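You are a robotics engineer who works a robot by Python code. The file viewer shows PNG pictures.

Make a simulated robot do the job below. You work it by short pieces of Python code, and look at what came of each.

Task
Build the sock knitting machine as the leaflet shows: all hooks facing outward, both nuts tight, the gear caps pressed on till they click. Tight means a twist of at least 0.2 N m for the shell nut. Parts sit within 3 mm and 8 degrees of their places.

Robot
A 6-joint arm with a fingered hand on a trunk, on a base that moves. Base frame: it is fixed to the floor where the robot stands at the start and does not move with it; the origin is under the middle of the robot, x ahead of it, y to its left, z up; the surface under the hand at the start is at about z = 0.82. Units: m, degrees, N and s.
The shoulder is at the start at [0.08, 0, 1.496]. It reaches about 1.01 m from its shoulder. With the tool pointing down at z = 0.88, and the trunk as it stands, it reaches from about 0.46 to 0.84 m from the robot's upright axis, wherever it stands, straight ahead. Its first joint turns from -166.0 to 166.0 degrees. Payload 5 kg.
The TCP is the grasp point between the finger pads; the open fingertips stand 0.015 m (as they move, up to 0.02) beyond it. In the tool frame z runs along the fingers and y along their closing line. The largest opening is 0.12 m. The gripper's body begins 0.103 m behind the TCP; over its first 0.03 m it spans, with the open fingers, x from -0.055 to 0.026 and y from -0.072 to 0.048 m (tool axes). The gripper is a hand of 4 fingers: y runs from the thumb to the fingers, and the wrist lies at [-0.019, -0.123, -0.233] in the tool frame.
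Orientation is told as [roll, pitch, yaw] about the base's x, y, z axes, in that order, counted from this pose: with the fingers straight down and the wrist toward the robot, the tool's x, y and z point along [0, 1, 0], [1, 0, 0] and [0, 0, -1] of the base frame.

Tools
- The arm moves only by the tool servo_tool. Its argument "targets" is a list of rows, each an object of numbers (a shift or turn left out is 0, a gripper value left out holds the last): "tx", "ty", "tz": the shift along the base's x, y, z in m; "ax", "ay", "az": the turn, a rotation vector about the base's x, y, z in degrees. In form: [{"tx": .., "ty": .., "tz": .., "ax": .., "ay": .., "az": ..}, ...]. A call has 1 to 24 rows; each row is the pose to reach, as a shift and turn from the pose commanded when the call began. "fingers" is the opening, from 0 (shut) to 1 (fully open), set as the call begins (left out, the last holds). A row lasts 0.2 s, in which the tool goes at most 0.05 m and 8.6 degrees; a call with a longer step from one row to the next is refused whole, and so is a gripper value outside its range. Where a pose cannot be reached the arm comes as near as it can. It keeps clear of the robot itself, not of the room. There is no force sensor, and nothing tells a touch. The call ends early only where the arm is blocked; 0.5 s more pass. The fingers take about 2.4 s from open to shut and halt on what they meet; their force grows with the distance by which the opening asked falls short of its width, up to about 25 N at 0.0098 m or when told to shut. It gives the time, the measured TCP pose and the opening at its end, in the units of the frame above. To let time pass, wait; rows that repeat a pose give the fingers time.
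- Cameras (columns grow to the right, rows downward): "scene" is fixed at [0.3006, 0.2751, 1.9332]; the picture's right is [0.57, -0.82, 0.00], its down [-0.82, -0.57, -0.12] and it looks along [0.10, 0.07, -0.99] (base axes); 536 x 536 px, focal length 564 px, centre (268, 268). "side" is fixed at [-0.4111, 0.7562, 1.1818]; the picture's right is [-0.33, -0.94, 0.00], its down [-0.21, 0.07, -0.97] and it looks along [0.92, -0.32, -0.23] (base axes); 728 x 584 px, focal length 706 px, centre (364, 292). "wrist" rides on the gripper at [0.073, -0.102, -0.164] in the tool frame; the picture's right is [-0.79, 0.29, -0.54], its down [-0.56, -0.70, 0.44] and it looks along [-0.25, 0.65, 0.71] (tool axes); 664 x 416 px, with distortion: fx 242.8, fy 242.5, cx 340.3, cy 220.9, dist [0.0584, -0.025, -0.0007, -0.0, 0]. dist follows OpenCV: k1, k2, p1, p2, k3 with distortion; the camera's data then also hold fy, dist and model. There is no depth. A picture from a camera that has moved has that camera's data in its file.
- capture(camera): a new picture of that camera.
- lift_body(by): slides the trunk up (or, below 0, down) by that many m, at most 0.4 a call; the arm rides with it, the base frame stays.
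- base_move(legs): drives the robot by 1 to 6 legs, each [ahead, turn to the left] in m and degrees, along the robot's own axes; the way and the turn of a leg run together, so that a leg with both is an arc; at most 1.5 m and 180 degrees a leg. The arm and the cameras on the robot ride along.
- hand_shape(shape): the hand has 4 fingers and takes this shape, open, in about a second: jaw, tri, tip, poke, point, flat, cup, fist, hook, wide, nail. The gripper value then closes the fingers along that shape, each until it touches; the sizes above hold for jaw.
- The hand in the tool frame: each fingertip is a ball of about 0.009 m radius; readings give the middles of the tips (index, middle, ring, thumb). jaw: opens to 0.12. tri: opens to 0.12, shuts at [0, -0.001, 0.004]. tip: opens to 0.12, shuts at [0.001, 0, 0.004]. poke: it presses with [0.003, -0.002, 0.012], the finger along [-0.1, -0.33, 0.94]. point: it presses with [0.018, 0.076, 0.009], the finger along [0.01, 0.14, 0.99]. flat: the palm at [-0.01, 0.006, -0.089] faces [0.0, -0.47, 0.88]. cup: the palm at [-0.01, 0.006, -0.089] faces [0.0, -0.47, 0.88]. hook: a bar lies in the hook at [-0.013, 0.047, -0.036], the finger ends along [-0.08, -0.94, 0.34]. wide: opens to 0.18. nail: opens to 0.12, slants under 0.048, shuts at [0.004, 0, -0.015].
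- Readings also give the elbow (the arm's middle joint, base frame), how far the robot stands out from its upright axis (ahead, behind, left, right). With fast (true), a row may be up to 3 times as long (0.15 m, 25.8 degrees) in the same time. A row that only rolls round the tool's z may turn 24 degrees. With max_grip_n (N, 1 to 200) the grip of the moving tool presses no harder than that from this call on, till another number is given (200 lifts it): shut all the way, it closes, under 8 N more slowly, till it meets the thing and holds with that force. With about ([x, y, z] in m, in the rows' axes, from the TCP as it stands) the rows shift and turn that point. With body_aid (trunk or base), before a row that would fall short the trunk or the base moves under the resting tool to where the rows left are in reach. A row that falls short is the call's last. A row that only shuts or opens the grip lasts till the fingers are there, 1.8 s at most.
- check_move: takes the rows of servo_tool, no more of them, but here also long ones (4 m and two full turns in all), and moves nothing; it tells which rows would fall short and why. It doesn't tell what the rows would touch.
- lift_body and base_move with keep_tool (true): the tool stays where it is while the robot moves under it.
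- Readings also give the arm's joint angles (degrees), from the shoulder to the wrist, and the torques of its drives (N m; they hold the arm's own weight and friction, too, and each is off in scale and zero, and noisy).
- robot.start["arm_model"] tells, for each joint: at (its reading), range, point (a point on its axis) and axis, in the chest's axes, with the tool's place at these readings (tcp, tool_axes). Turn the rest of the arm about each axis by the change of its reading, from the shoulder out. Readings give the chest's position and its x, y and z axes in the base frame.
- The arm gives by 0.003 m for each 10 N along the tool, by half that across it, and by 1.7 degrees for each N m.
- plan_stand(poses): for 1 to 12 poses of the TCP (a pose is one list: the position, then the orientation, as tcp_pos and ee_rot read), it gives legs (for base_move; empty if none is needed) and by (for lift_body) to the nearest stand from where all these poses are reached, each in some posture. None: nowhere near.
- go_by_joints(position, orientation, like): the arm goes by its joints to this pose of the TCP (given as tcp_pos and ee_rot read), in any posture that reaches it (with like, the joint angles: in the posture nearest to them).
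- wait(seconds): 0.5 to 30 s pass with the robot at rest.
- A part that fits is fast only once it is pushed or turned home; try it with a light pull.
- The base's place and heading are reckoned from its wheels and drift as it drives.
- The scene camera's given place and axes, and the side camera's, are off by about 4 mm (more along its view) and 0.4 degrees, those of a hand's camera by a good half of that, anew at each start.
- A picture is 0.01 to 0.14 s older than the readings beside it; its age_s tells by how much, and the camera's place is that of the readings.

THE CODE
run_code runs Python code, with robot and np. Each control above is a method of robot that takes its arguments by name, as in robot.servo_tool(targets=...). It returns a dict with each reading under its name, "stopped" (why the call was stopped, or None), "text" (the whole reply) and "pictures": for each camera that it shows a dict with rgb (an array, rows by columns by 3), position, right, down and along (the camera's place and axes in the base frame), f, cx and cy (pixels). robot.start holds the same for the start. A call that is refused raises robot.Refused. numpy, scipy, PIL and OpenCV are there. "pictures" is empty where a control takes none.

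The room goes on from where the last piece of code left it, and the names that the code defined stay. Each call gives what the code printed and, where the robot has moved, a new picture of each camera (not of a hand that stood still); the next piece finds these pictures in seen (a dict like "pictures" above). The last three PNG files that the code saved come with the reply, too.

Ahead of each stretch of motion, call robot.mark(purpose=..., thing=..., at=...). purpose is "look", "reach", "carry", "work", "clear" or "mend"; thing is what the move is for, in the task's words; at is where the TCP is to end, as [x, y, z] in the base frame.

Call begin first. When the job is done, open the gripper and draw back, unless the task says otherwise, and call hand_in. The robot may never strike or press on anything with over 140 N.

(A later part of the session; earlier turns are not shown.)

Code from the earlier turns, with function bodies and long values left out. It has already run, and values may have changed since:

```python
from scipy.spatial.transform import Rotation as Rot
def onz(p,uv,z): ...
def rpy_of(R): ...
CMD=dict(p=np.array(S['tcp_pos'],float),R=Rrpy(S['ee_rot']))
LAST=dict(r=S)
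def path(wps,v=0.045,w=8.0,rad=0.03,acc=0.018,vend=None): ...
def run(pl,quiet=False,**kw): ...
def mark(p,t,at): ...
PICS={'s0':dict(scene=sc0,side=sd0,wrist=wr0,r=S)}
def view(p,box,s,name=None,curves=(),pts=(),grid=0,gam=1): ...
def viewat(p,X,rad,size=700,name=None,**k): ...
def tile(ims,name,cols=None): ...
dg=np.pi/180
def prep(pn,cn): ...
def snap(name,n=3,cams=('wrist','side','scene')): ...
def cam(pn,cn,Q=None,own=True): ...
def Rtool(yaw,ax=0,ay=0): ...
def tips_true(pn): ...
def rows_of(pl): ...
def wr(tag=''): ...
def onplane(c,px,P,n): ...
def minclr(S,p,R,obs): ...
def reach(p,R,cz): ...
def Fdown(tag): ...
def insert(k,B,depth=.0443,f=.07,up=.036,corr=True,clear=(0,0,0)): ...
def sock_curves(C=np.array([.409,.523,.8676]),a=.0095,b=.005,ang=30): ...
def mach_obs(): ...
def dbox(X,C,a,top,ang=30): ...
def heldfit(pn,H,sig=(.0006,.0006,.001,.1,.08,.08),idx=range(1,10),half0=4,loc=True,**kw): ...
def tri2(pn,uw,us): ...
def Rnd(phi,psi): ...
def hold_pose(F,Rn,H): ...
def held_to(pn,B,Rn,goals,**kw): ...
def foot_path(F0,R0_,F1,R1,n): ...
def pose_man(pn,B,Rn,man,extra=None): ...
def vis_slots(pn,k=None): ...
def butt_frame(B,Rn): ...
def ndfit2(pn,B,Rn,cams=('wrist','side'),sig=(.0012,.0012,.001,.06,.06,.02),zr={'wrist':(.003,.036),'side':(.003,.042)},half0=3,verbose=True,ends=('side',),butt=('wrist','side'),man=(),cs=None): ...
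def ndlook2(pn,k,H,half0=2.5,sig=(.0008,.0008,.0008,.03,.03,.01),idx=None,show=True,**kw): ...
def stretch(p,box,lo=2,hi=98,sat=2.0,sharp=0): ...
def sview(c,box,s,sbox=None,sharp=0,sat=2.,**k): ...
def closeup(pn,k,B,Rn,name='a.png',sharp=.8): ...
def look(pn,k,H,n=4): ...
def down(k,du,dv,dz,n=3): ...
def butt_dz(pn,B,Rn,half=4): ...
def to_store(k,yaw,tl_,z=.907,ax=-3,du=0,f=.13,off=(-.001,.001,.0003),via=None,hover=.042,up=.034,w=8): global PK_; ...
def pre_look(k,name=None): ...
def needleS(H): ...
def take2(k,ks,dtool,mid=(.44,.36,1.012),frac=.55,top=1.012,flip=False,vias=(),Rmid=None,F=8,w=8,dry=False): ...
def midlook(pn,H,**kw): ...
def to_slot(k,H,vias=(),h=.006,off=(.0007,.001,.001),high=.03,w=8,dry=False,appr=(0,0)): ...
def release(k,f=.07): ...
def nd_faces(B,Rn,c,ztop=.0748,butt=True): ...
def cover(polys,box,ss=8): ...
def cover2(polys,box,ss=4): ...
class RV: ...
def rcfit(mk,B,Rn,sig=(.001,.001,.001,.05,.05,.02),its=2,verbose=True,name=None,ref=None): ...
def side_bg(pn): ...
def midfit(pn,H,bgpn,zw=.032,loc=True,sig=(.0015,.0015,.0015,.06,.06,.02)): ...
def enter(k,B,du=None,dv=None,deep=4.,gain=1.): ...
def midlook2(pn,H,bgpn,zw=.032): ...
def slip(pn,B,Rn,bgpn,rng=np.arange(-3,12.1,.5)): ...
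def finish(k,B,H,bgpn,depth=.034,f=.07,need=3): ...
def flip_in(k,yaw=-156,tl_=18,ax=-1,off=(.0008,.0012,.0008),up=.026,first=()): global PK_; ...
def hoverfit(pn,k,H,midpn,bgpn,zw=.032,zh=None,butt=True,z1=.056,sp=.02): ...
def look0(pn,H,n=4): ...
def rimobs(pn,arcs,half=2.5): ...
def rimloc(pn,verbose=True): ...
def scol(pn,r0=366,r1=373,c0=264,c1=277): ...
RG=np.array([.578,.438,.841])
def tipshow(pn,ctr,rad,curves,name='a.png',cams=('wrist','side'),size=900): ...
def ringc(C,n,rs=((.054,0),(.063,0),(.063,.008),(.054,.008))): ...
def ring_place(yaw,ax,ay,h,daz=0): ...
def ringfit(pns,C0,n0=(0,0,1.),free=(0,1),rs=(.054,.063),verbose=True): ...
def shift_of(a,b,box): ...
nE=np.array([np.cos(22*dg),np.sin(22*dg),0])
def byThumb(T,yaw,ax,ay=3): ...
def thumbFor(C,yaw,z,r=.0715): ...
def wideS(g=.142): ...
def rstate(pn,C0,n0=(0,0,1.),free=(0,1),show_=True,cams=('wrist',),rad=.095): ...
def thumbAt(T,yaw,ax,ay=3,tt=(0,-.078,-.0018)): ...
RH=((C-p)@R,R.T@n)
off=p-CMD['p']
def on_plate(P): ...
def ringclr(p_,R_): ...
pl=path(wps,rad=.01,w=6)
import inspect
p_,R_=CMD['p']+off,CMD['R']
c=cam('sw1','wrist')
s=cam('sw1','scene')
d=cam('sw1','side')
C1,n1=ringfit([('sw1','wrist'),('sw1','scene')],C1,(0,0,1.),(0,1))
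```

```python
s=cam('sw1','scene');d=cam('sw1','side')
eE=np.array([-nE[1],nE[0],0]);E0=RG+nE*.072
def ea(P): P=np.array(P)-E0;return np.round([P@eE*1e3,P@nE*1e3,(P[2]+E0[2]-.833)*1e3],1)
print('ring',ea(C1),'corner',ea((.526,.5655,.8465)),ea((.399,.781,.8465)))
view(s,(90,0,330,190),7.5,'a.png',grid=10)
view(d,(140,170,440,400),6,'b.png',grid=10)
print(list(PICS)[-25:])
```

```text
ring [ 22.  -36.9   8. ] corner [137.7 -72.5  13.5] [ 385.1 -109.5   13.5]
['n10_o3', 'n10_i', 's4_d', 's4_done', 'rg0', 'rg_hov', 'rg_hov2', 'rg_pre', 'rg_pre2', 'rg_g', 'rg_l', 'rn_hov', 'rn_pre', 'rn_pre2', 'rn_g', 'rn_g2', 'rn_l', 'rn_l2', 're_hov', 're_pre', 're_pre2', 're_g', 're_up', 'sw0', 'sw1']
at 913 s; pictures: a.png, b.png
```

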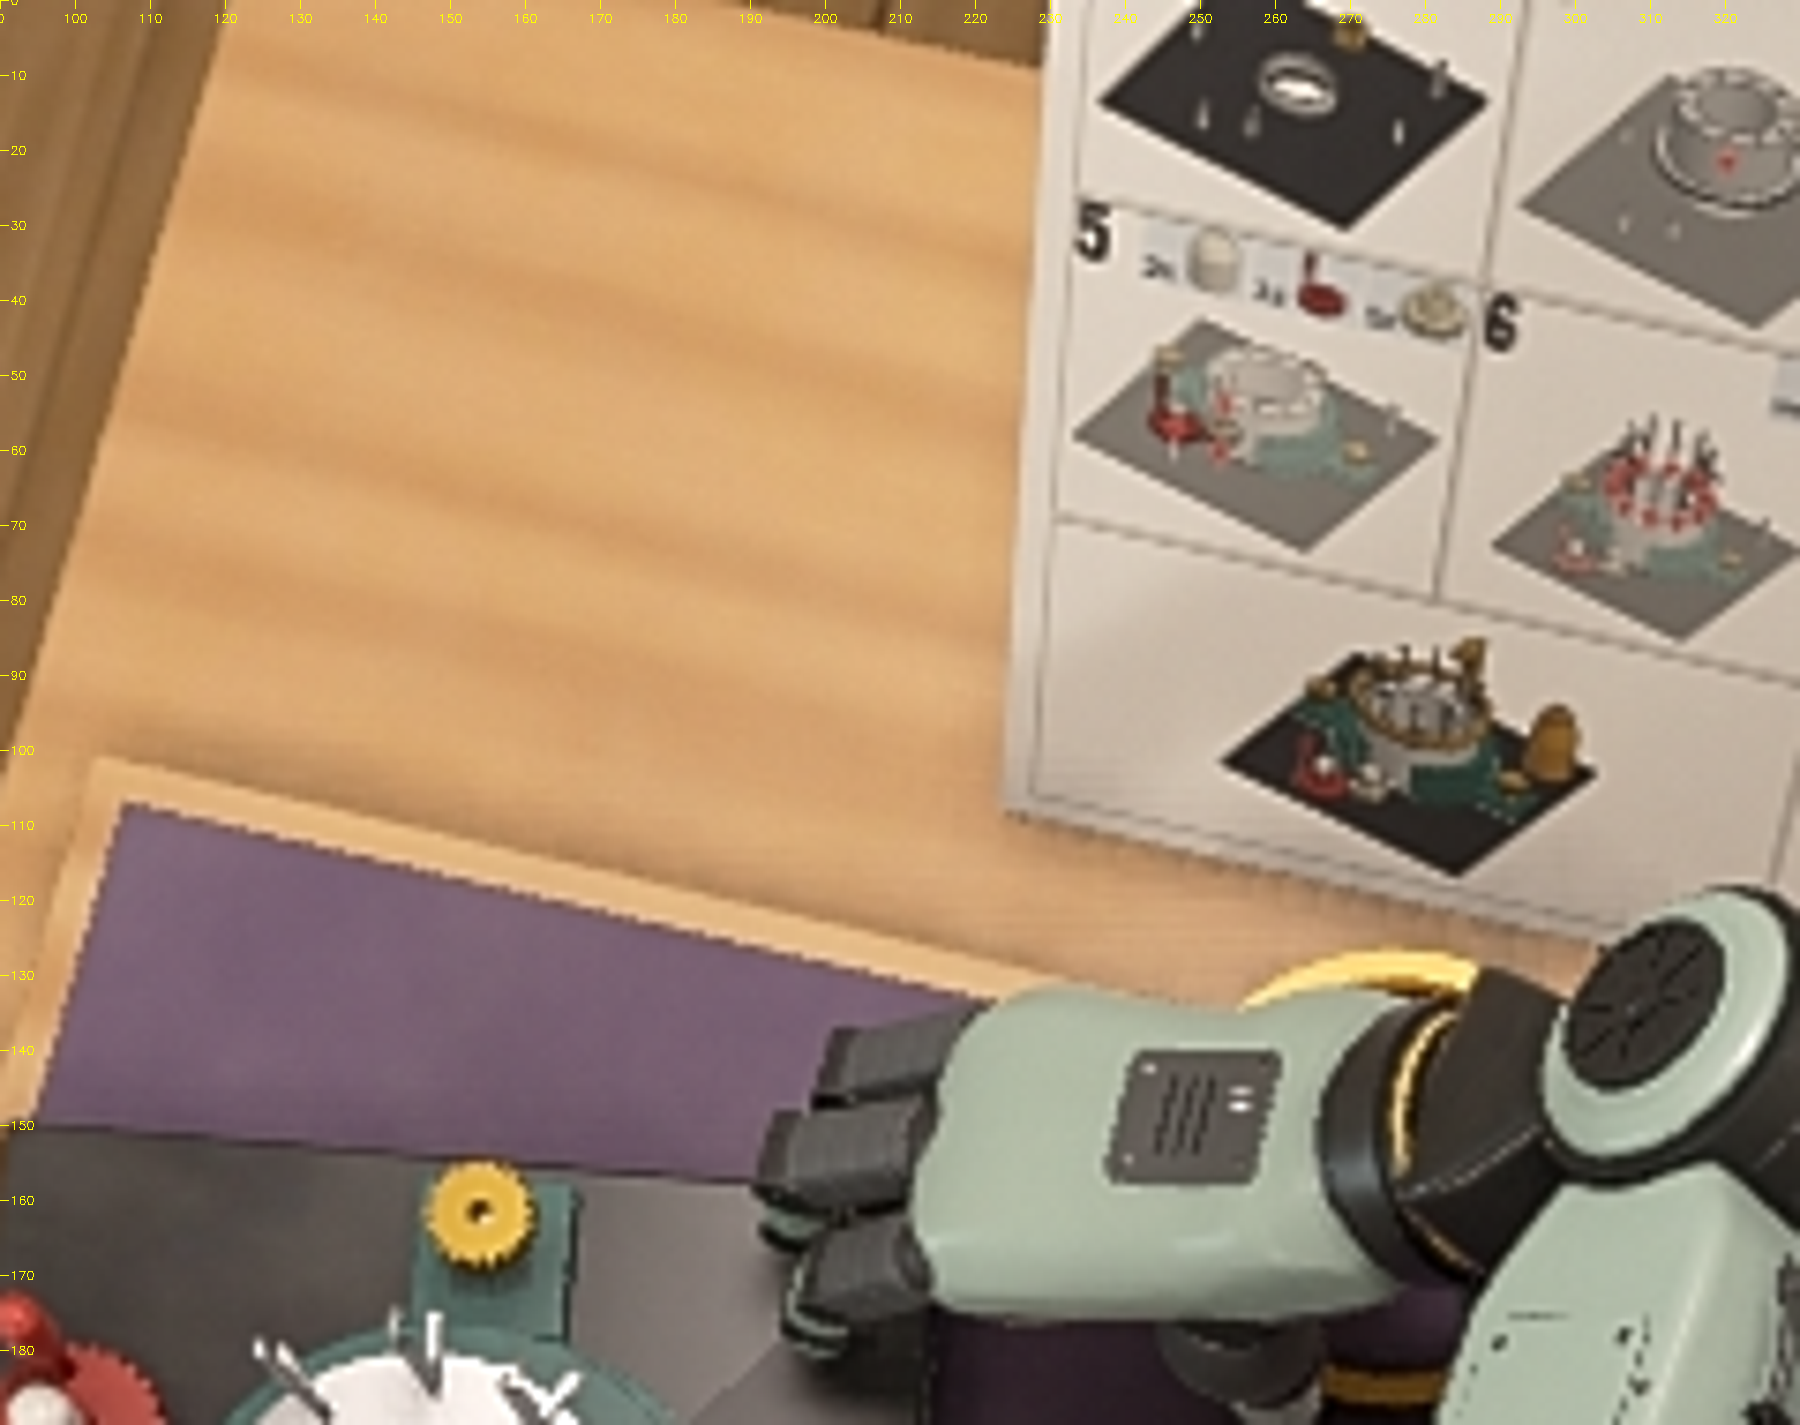

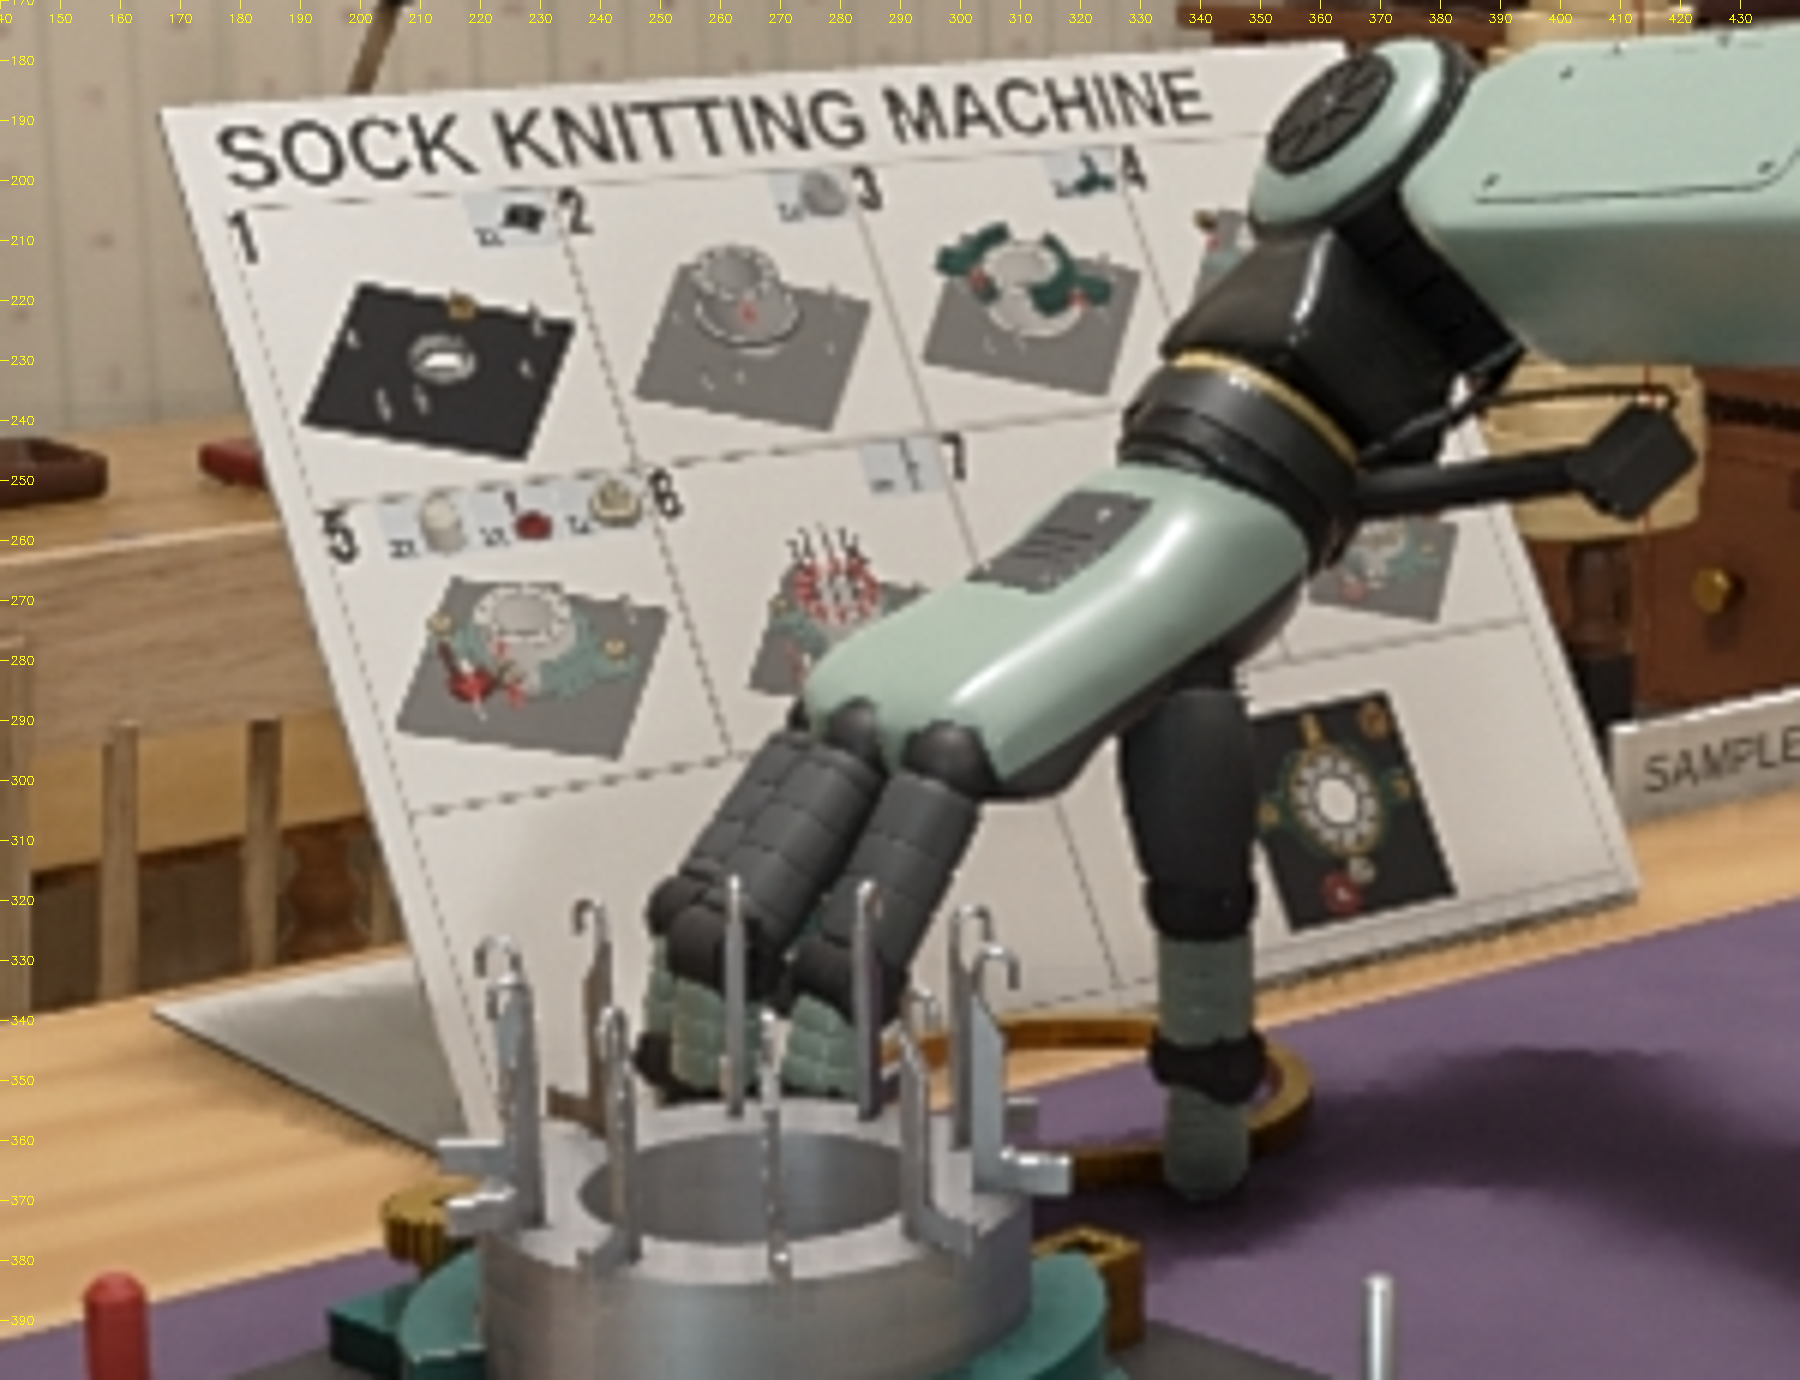

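```python
A=onz(s,(223.5,108),.821);print('foot L',ea(A),'foot R',ea(onz(s,(428,152),.821)),ea(onz(d,(413,318),.821)))
print('edge',ea(onz(s,(102.5,101),.833)),ea(onz(s,(230,130),.833)),'mat',ea(onz(s,(106,107),.833)),ea(onz(s,(220,132.7),.833)))
# top-left corner from side, in the plane of constant along coordinate
P=onplane(d,(167,188),A,eE);print('top L',ea(P));P2=onplane(d,(208,315),A,eE);print(ea(P2))
for k in ['rg_pre2','rg_g','rg_l','rn_pre2','rn_g','rn_g2','rn_l','rn_l2','re_pre2','re_g','re_up','sw0','sw1']:
    r=PICS[k]['r'];print(k,r['time_s'],r['tcp_pos'],r['ee_rot'],r['grip_width'],np.round(np.array(r['fingertips'])*1e3,1).tolist(),np.round((tips_true(k)[:,2]-.833)*1e3,1), r['joint_torques'] if 'joint_torques' in r else '')
```

```text
foot L [152.1  46.8 -12. ] foot R [-275.5   49.9  -12. ] [-280.3   58.7  -12. ]
edge [394.2   0.8   0. ] [126.1  -0.2   0. ] mat [383.8  -9.9   0. ] [144.4 -10.3   0. ]
top L [152.1 189.1 253.2]
[152.1  74.1  65.4]
rg_pre2 885.3 [0.581, 0.4413, 0.8432] [3.3, -1.2, -28.2] 0.1296 [[7.7, 74.0, 1.2], [-13.9, 73.9, 1.9], [-36.2, 74.8, -2.4], [0.0, -76.0, 0.0]] [11.   9.1 12.1  8.6] 
rg_g 886.2 [0.5813, 0.4421, 0.8459] [3.4, -1.3, -28.3] 0.1178 [[7.2, 67.1, 3.6], [-14.7, 69.0, 4.1], [-35.6, 65.6, 1.0], [-0.2, -69.8, 2.0]] [11.2  9.5 11.2  9.2] 
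rg_l 887.5 [0.5815, 0.4409, 0.8585] [3.4, -0.9, -28.5] 0.1075 [[8.0, 58.4, 5.3], [-13.2, 59.9, 5.1], [-36.4, 59.2, 0.8], [-0.2, -55.4, 5.8]] [22.4 21.4 24.3 19.5] 
rn_pre2 893.5 [0.5668, 0.3835, 0.8275] [-10.0, -1.9, 71.9] 0.0203 [[3.5, 20.5, -13.7], [-11.1, -5.6, -55.9], [-34.0, -8.2, -66.0], [2.8, -20.3, -15.5]] [ 9.4 52.5 66.3  9.8] 
rn_g 894.2 [0.5668, 0.3828, 0.8281] [-9.9, -1.9, 71.9] 0.011 [[4.9, 12.7, -14.8], [-11.1, -5.6, -55.9], [-34.0, -8.2, -66.0], [2.9, -16.3, -16.5]] [ 8.7 51.3 65.2  9.8] 
rn_g2 895.2 [0.5669, 0.3823, 0.8278] [-9.9, -1.9, 71.9] 0.0025 [[5.7, 9.2, -15.3], [-11.0, -4.6, -60.9], [-33.8, -7.9, -70.9], [2.4, -12.0, -16.9]] [ 8.5 55.8 69.5 10. ] 
rn_l 896.3 [0.5659, 0.3833, 0.845] [-10.0, -1.9, 71.9] 0.0 [[5.6, 5.6, -15.6], [-11.2, -2.7, -67.3], [-33.4, -5.6, -76.0], [3.5, -9.2, -18.0]] [26.7 80.2 92.5 29. ] 
rn_l2 896.3 [0.5659, 0.3833, 0.845] [-10.0, -1.9, 71.9] 0.0 [[5.6, 5.6, -15.6], [-11.2, -2.7, -67.3], [-33.4, -5.6, -76.0], [3.5, -9.2, -18.0]] [26.7 80.2 92.5 29. ] 
re_pre2 905.6 [0.5915, 0.4484, 0.8406] [2.9, 2.6, 27.6] 0.1305 [[7.7, 74.0, 1.5], [-13.2, 74.7, 2.5], [-35.6, 74.9, -2.9], [-0.2, -78.9, -2.3]] [ 2.8  0.7  4.9 12.1] 
re_g 907.8 [0.5919, 0.4485, 0.8386] [3.0, 2.4, 27.6] 0.1097 [[8.0, 67.2, 4.8], [-14.2, 67.1, 4.9], [-35.4, 62.9, -0.6], [0.1, -72.7, 0.9]] [-0.3 -1.6  2.9  8.8] 
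re_up 909.5 [0.5927, 0.4492, 0.8536] [3.2, -8.8, 27.3] 0.113 [[6.5, 67.9, 3.9], [-13.8, 68.0, 4.4], [-35.4, 62.9, -0.6], [-0.7, -70.9, 1.1]] [26.4 24.8 27.8  7.6] 
sw0 909.5 [0.5927, 0.4492, 0.8536] [3.2, -8.8, 27.3] 0.113 [[6.5, 67.9, 3.9], [-13.8, 68.0, 4.4], [-35.4, 62.9, -0.6], [-0.7, -70.9, 1.1]] [26.4 24.8 27.8  7.6] 
sw1 913.2 [0.5075, 0.5154, 0.8552] [3.1, -9.1, 111.6] 0.1061 [[8.0, 61.5, 5.1], [-14.1, 60.5, 5.1], [-35.0, 62.3, 0.0], [0.5, -61.2, 4.0]] [27.8 26.4 30.6  9.1]
at 913 s; pictures: none, as the robot has not moved
```

```python
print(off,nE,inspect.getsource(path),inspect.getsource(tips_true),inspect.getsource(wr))
Zu=np.array([0,0,1.])
def EP(al,ac,z): return np.array([*(E0+eE*al*1e-3+nE*ac*1e-3)[:2],.833+z*1e-3])
FM=np.array([-.004,.0735,.002]);TM=np.array([0,-.0745,0.])
def fingAt(al,ac,z,ax,ay=0.5,yaw=22,fm=None):
    R=Rtool(yaw,ax,ay);return EP(al,ac,z)-R@(FM if fm is None else fm)-off,R
def leafclr(S,p,R):
    P=S[:,:3]@R.T+p+off;Q=np.array([ea(x) for x in P]);return round(float(((47+(Q[:,2]+12)*.535-Q[:,1])*np.cos(28*dg)-S[:,3]*1e3).min()),1)
pH,RH_=fingAt(22,38,24,0)
print(pH,ea(pH+off+RH_@TM),leafclr(wideS(.148),pH,RH_),reach(pH,RH_,1.431))
for a in((34,11,-1.4),(31,8.5,-.4),(33,-1,3.3)):
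    p_,R_=fingAt(22,*a);print(a,ea(p_+off+R_@TM),leafclr(wideS(.148),p_,R_),reach(p_,R_,1.431)[0])
```

```text
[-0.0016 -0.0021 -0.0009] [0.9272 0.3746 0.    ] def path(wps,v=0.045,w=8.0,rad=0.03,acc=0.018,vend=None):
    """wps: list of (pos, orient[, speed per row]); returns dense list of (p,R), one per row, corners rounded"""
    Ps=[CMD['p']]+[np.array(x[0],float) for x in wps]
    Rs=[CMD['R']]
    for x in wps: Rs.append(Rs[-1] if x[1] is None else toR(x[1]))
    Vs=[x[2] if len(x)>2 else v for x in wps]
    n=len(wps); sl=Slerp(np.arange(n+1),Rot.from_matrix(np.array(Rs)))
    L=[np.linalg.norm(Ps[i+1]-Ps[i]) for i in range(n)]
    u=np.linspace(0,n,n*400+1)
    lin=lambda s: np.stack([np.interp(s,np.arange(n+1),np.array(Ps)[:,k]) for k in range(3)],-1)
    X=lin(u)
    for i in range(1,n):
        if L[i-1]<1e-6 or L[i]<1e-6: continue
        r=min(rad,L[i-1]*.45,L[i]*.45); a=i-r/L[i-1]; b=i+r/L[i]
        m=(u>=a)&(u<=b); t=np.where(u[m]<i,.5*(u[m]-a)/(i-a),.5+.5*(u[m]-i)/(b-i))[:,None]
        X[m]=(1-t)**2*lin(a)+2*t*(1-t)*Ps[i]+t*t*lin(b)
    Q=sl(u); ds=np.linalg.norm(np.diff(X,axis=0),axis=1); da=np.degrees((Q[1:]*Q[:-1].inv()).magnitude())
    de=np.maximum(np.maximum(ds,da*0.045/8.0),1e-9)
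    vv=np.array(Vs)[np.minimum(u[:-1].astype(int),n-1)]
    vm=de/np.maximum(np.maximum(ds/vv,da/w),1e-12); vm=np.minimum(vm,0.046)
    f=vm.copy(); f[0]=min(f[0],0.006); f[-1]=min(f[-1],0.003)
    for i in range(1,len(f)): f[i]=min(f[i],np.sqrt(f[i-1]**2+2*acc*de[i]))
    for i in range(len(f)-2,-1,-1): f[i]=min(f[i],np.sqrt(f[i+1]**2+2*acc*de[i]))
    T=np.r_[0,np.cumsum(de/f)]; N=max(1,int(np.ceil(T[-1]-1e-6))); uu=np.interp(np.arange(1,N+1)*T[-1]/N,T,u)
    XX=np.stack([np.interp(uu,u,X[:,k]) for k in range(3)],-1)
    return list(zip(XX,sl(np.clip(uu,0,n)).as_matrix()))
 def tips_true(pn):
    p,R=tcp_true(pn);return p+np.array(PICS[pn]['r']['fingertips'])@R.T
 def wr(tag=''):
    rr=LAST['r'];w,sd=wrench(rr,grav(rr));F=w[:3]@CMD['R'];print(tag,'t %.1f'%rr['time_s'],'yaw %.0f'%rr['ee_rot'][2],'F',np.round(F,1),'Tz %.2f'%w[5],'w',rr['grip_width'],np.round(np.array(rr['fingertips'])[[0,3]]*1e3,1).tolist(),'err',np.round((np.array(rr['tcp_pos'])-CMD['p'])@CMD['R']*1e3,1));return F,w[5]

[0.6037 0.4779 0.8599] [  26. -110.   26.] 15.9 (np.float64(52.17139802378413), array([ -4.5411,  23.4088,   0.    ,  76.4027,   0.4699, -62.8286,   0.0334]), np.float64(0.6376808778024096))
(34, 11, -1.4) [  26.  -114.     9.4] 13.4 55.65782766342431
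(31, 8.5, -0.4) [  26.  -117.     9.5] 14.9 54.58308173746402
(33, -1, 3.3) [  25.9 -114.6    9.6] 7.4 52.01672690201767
at 913 s; pictures: none, as the robot has not moved
```

```python
p0,R0_=CMD['p'].copy(),CMD['R'].copy()
pH,RHv=fingAt(22,38,19,-1.4)
pl=path([(p0+np.array([-.003,0,.012]),Rtool(110,-7,2),.008),((p0+pH)/2+np.array([-.004,-.004,.016]),Rtool(66,-4,1)),(pH+Zu*.008,Rtool(24,-1.6,.5)),(pH,RHv,.006)],w=8)
S=wideS(.148);ob=mach_obs()
for p_,R_ in pl:
    Pw=p_+off+np.array([FM,TM,(-.036,.074,-.003)])@R_.T
    print(np.round(p_,3),np.round(rpy_of(R_)),minclr(S,p_+off,R_,ob),leafclr(S,p_,R_),np.round((Pw[:,2]-.833)*1e3),np.round(np.linalg.norm((Pw-C1)[:,:2],axis=1)*1e3))
print(robot.check_move(targets=rows_of(pl[:24]))['text'])
```

```text
[0.506 0.517 0.862] [  2.  -8. 111.] ('shell', 31) 120.9 [36. 17. 40.] [165.  76. 153.]
[0.508 0.516 0.866] [  2.  -7. 108.] ('shell', 36) 118.9 [39. 24. 43.] [161.  79. 149.]
[0.514 0.512 0.867] [  2.  -6. 101.] ('shell', 50) 108.2 [40. 25. 43.] [150.  82. 136.]
[0.522 0.508 0.868] [ 2. -6. 94.] ('nutF', 68) 95.3 [39. 27. 43.] [136.  86. 121.]
[0.531 0.504 0.869] [ 2. -5. 86.] ('nutF', 84) 83.4 [39. 28. 43.] [121.  90. 106.]
[0.539 0.5   0.869] [ 2. -5. 78.] ('nutF', 102) 72.5 [39. 29. 43.] [108.  93.  92.]
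[0.548 0.496 0.869] [ 1. -4. 70.] ('nutF', 121) 62.3 [38. 29. 43.] [95. 94. 80.]
[0.556 0.493 0.868] [ 1. -4. 62.] ('sock', 126) 52.6 [37. 30. 42.] [83. 94. 70.]
[0.566 0.489 0.867] [ 1. -3. 55.] ('sock', 125) 43.5 [36. 29. 40.] [74. 93. 65.]
[0.576 0.486 0.866] [ 1. -3. 47.] ('h7', 124) 34.9 [34. 28. 38.] [68. 90. 64.]
[0.585 0.483 0.864] [ 1. -2. 39.] ('h7', 115) 27.3 [31. 27. 36.] [67. 85. 68.]
[0.595 0.481 0.863] [ 1. -2. 31.] ('h8', 106) 21.3 [29. 26. 34.] [70. 79. 74.]
[0.601 0.479 0.861] [ 1. -2. 26.] ('h8', 101) 17.9 [28. 25. 32.] [73. 75. 80.]
[0.604 0.478 0.858] [ 1. -2. 23.] ('h8', 98) 16.0 [24. 23. 29.] [75. 73. 82.]
[0.604 0.478 0.853] [ 1. -1. 22.] ('h8', 94) 13.7 [19. 17. 24.] [75. 73. 82.]
every row is in reach
fingertips at the last pose, as now bent (base frame): [[0.657, 0.507, 0.849], [0.665, 0.486, 0.848], [0.674, 0.467, 0.853], [0.546, 0.455, 0.847]]
at 913 s; pictures: scene, wrist, side
```

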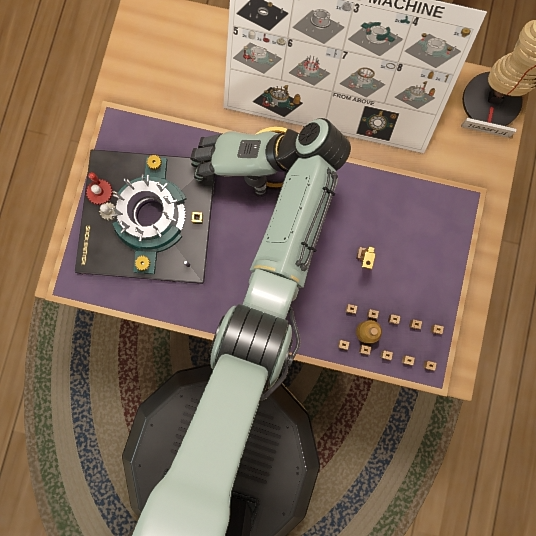

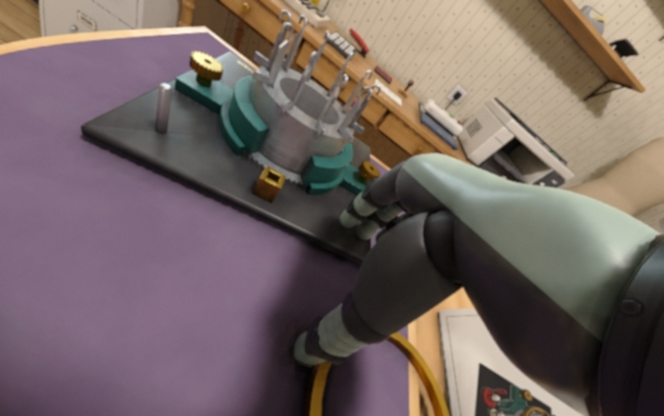

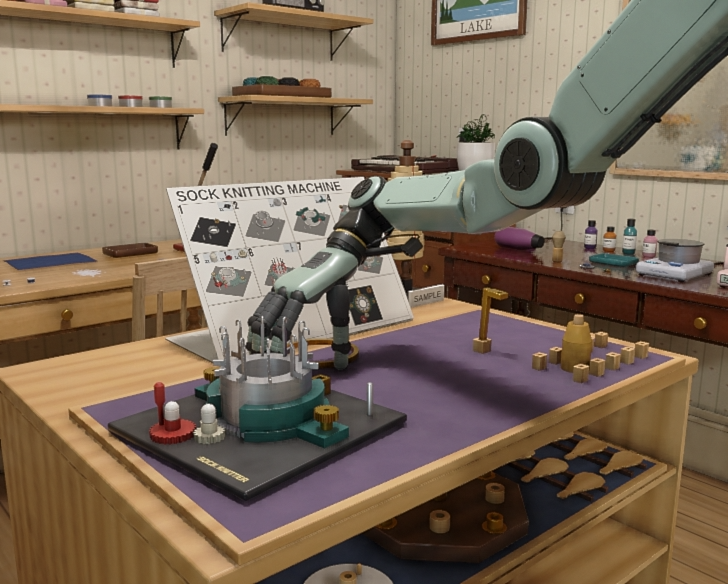

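```python
mark('mend','brass ring',pH)
run(pl,fingers=.73)
def est(pn,C0,n0=(0,0,1.),free=(0,1),cams=('wrist',),rad=.095):
    snap(pn,3);prep(pn,'wrist');C,n=ringfit([(pn,cn) for cn in cams],C0,n0,free);T=tips_true(pn);d=T-C;h=d@n
    print('C',np.round(C,4),ea(C),'tilt(al,ac)',np.round([n@eE/dg,n@nE/dg],1),'\n tips r',np.round(np.linalg.norm(d-h[:,None]*n,axis=1)*1e3,1),'over underside',np.round(h*1e3+8,1),'\n',[ea(t).tolist() for t in T])
    print(np.round(np.array(LAST['r']['fingertips'])*1e3,1).tolist())
    tipshow(pn,C,rad,ringc(C,n)[:3]);wr();return C,n
C1,n1=est('tp0',C1)
```

```text
t 916.6 tcp [0.6047, 0.477, 0.8522] [0.8, -1.3, 21.8] err mm [ 1.  -0.9 -0.9] deg [ 0.24  0.2  -0.19] w 0.1271 stop None
   q [-4.3, 22.6, 0.0, 76.0, 0.8, -60.3, 0.0] tq [-0.82, 21.45, 1.11, 11.87, 0.04, 1.22, 0.14] chest [-0.08, 0.1871, 1.4324]
ring 31 [1.45 0.66 0.   0.   0.  ] wider -0.41 med 0.1
C [0.6037 0.4722 0.841 ] [ 22.1 -35.3   8. ] tilt(al,ac) [0. 0.] 
 tips r [72.  76.6 83.2 73.5] over underside [19.3 20.7 24.7 19.7] 
 [[32.3, 36.0, 19.3], [11.6, 40.6, 20.7], [-10.7, 41.1, 24.7], [25.5, -108.8, 19.7]]
[[7.0, 70.2, 3.3], [-13.6, 74.9, 1.7], [-35.9, 75.6, -2.7], [-0.1, -74.5, -0.7]]
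 t 916.6 yaw 22 F [ 0.1 -0.8 -1.1] Tz 0.02 w 0.1271 [[7.0, 70.2, 3.3], [-0.1, -74.5, -0.7]] err [-1.2  0.6  0.9]
at 917 s; pictures: scene, wrist, side, a.png
```

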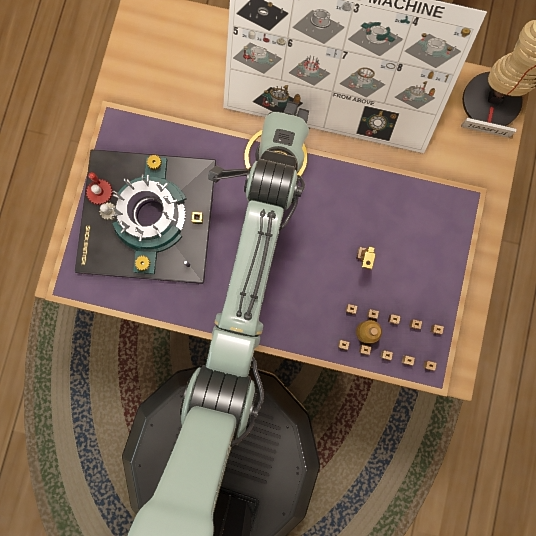

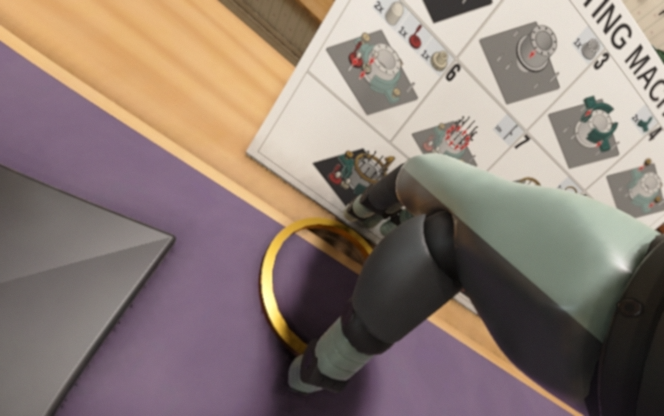

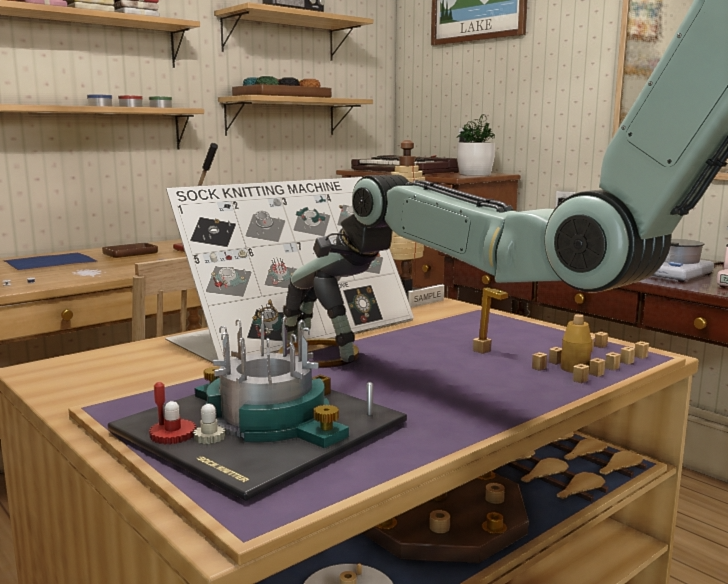

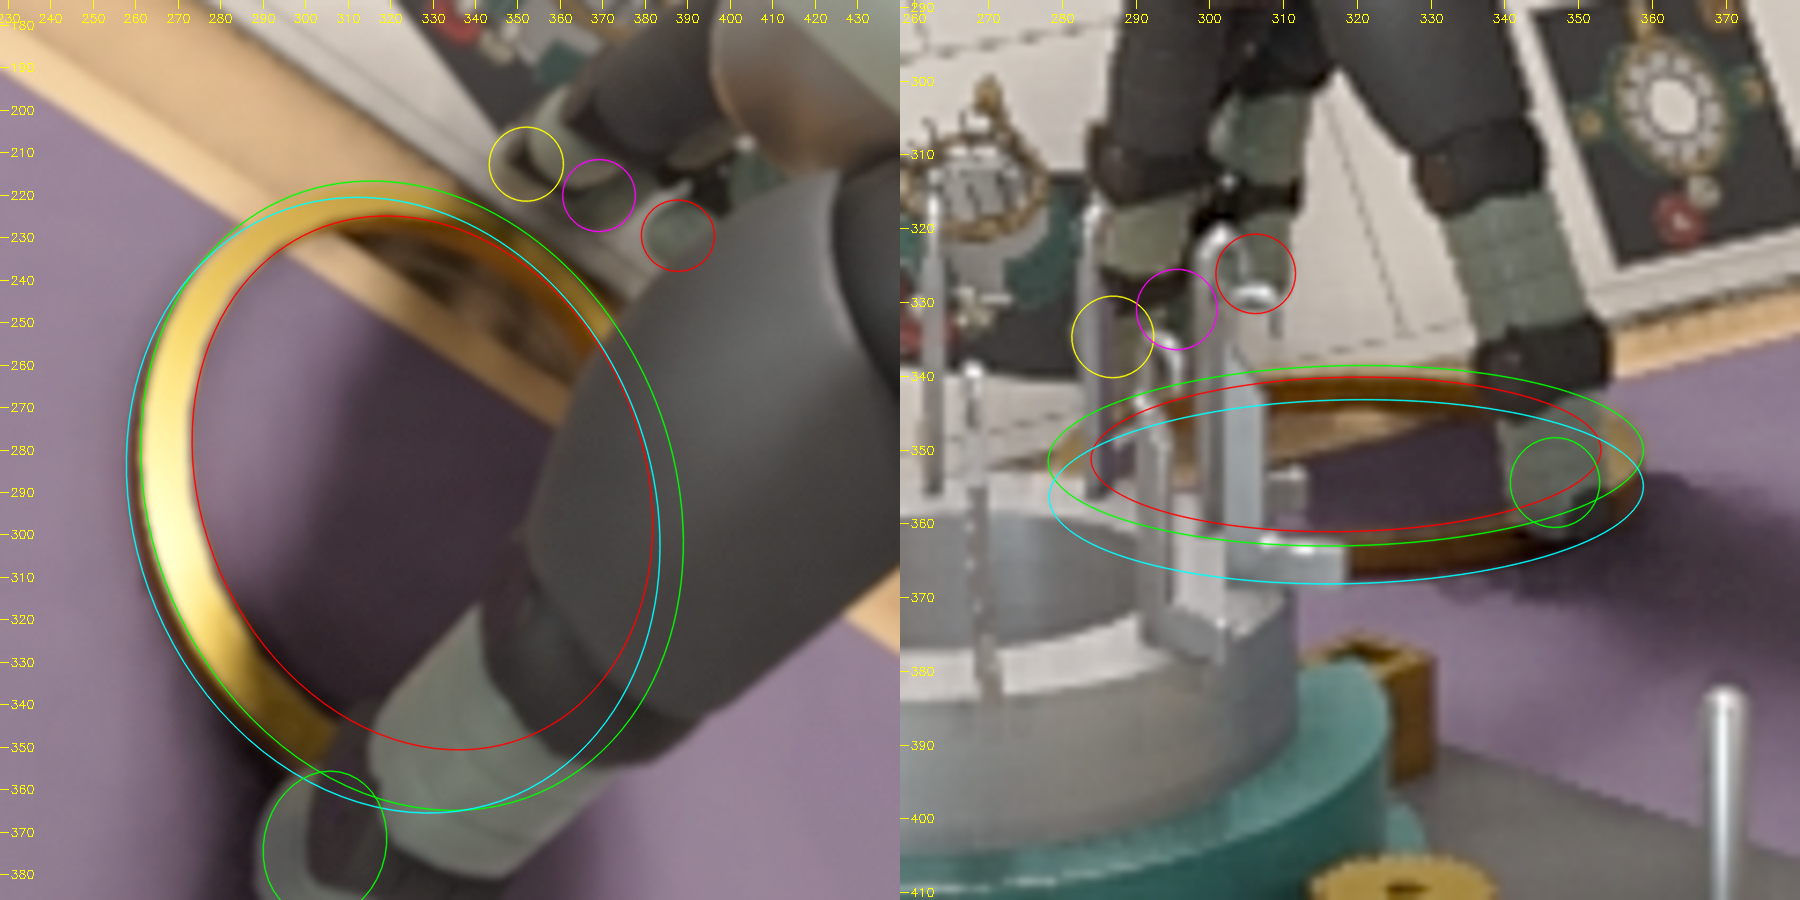

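```python
pl=[fingAt(22,*a) for a in((37.5,16.5,-1.4),(36.5,14,-1.3),(34.5,12,-1.1),(32.7,10.2,-.9),(31.6,8.7,-.6),(30.8,7.3,-.3))]
mark('mend','brass ring',pl[-1][0])
run(pl)
C1,n1=est('tp1',C1+Zu*.003-nE*.002,Rot.from_rotvec(eE*4*dg).apply(Zu),free=(0,1,2,3,4),cams=('wrist','side'))
```

```text
t 918.3 tcp [0.5975, 0.4742, 0.8408] [0.4, 0.0, 21.9] err mm [ 0.4 -1.  -2. ] deg [-0.2   0.24 -0.1 ] w 0.1309 stop None
   q [-4.4, 22.2, 0.0, 75.2, 0.5, -60.4, -0.1] tq [-0.97, 21.31, 0.85, 11.02, 0.02, 1.19, 0.2] chest [-0.0799, 0.1871, 1.4324]
ring 43 [-0.16  0.97 -1.01  0.23 -2.88] wider -0.44 med 0.08
C [0.6017 0.4724 0.843 ] [ 23.1 -37.1  10. ] tilt(al,ac) [0.9 1.2] 
 tips r [72.1 71.8 78.9 80.3] over underside [8.6 5.8 9.7 5.4] 
 [[34.2, 34.1, 8.9], [12.2, 33.8, 6.4], [-10.2, 34.4, 10.6], [26.1, -117.4, 9.1]]
[[8.5, 75.2, -0.6], [-13.6, 74.9, 1.7], [-35.9, 75.6, -2.7], [0.0, -76.3, -0.9]]
 t 918.3 yaw 22 F [0.4 0.5 0.8] Tz -0.02 w 0.1309 [[8.5, 75.2, -0.6], [0.0, -76.3, -0.9]] err [-1.1  0.   2. ]
at 918 s; pictures: scene, wrist, side, a.png
```

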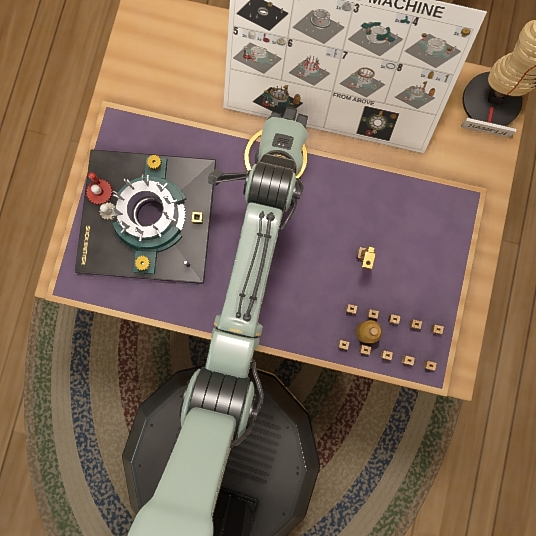

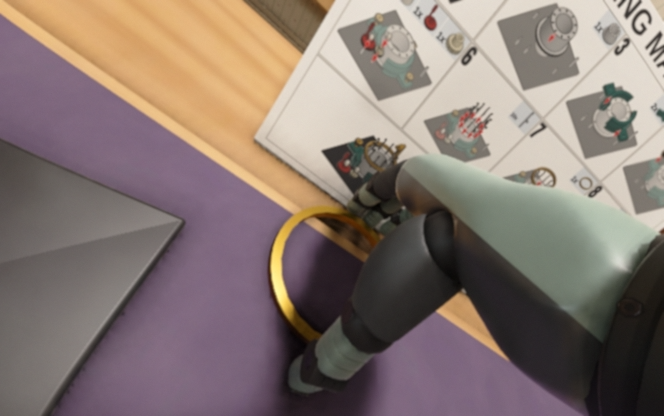

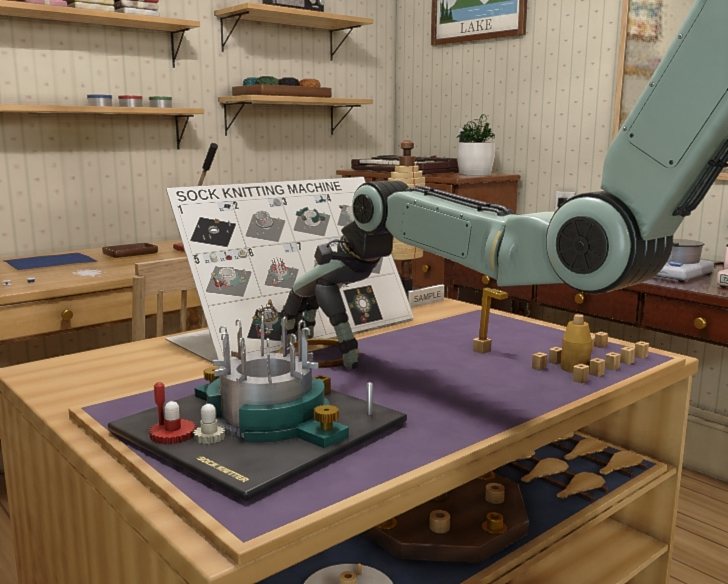

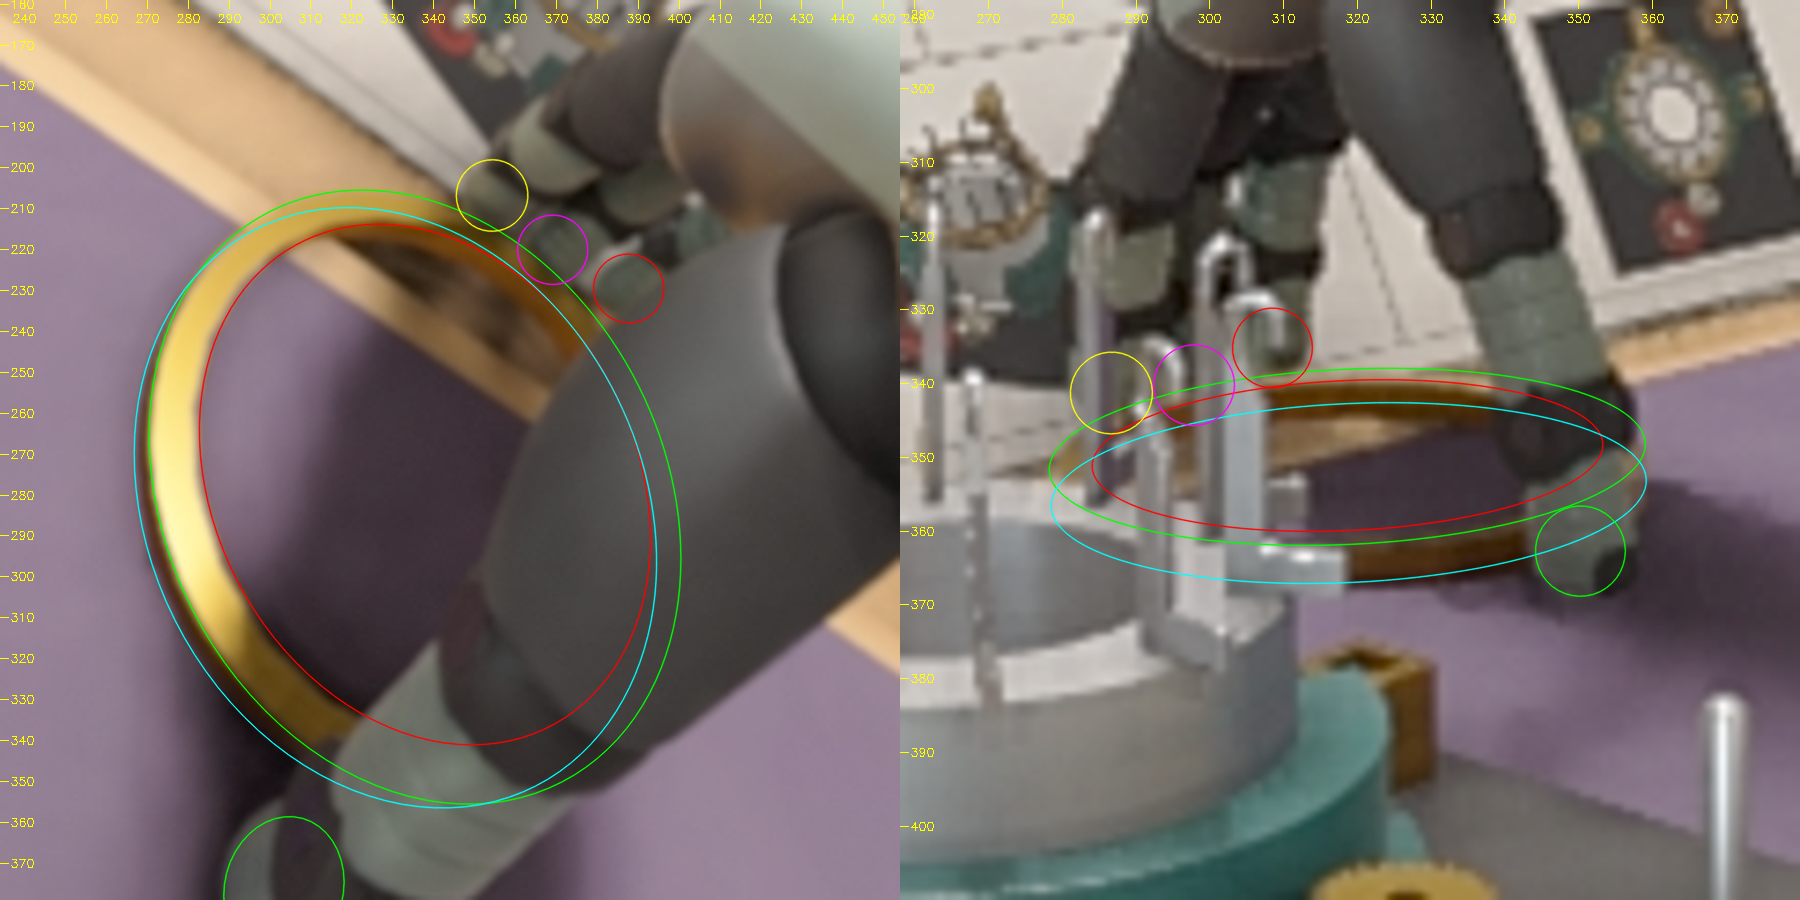

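```python
for k in ('tp0','tp1'):
    C_,n_=ringfit([(k,'wrist')],(0.6037,0.4722,.841),Zu,(0,1));print(k,ea(C_),np.round(np.linalg.norm((tips_true(k)-C_)[:,:2],axis=1)*1e3,1))
tile([view(cam(k,'side'),(300,325,366,377),14,grid=10,gam=.7) for k in('tp0','tp1')],'a.png')
tile([view(cam(k,'wrist'),(325,180,415,260),10,grid=10,gam=.6) for k in('tp0','tp1')],'b.png')
```

```text
ring 31 [0.16 0.09 0.   0.   0.  ] wider -0.42 med 0.11
tp0 [ 22.1 -35.2   8. ] [71.9 76.5 83.1 73.7]
ring 27 [-0.75  0.61  0.    0.    0.  ] wider -0.46 med 0.08
tp1 [ 22.9 -35.8   8. ] [70.9 70.4 77.7 81.6]
at 918 s; pictures: a.png, b.png
```

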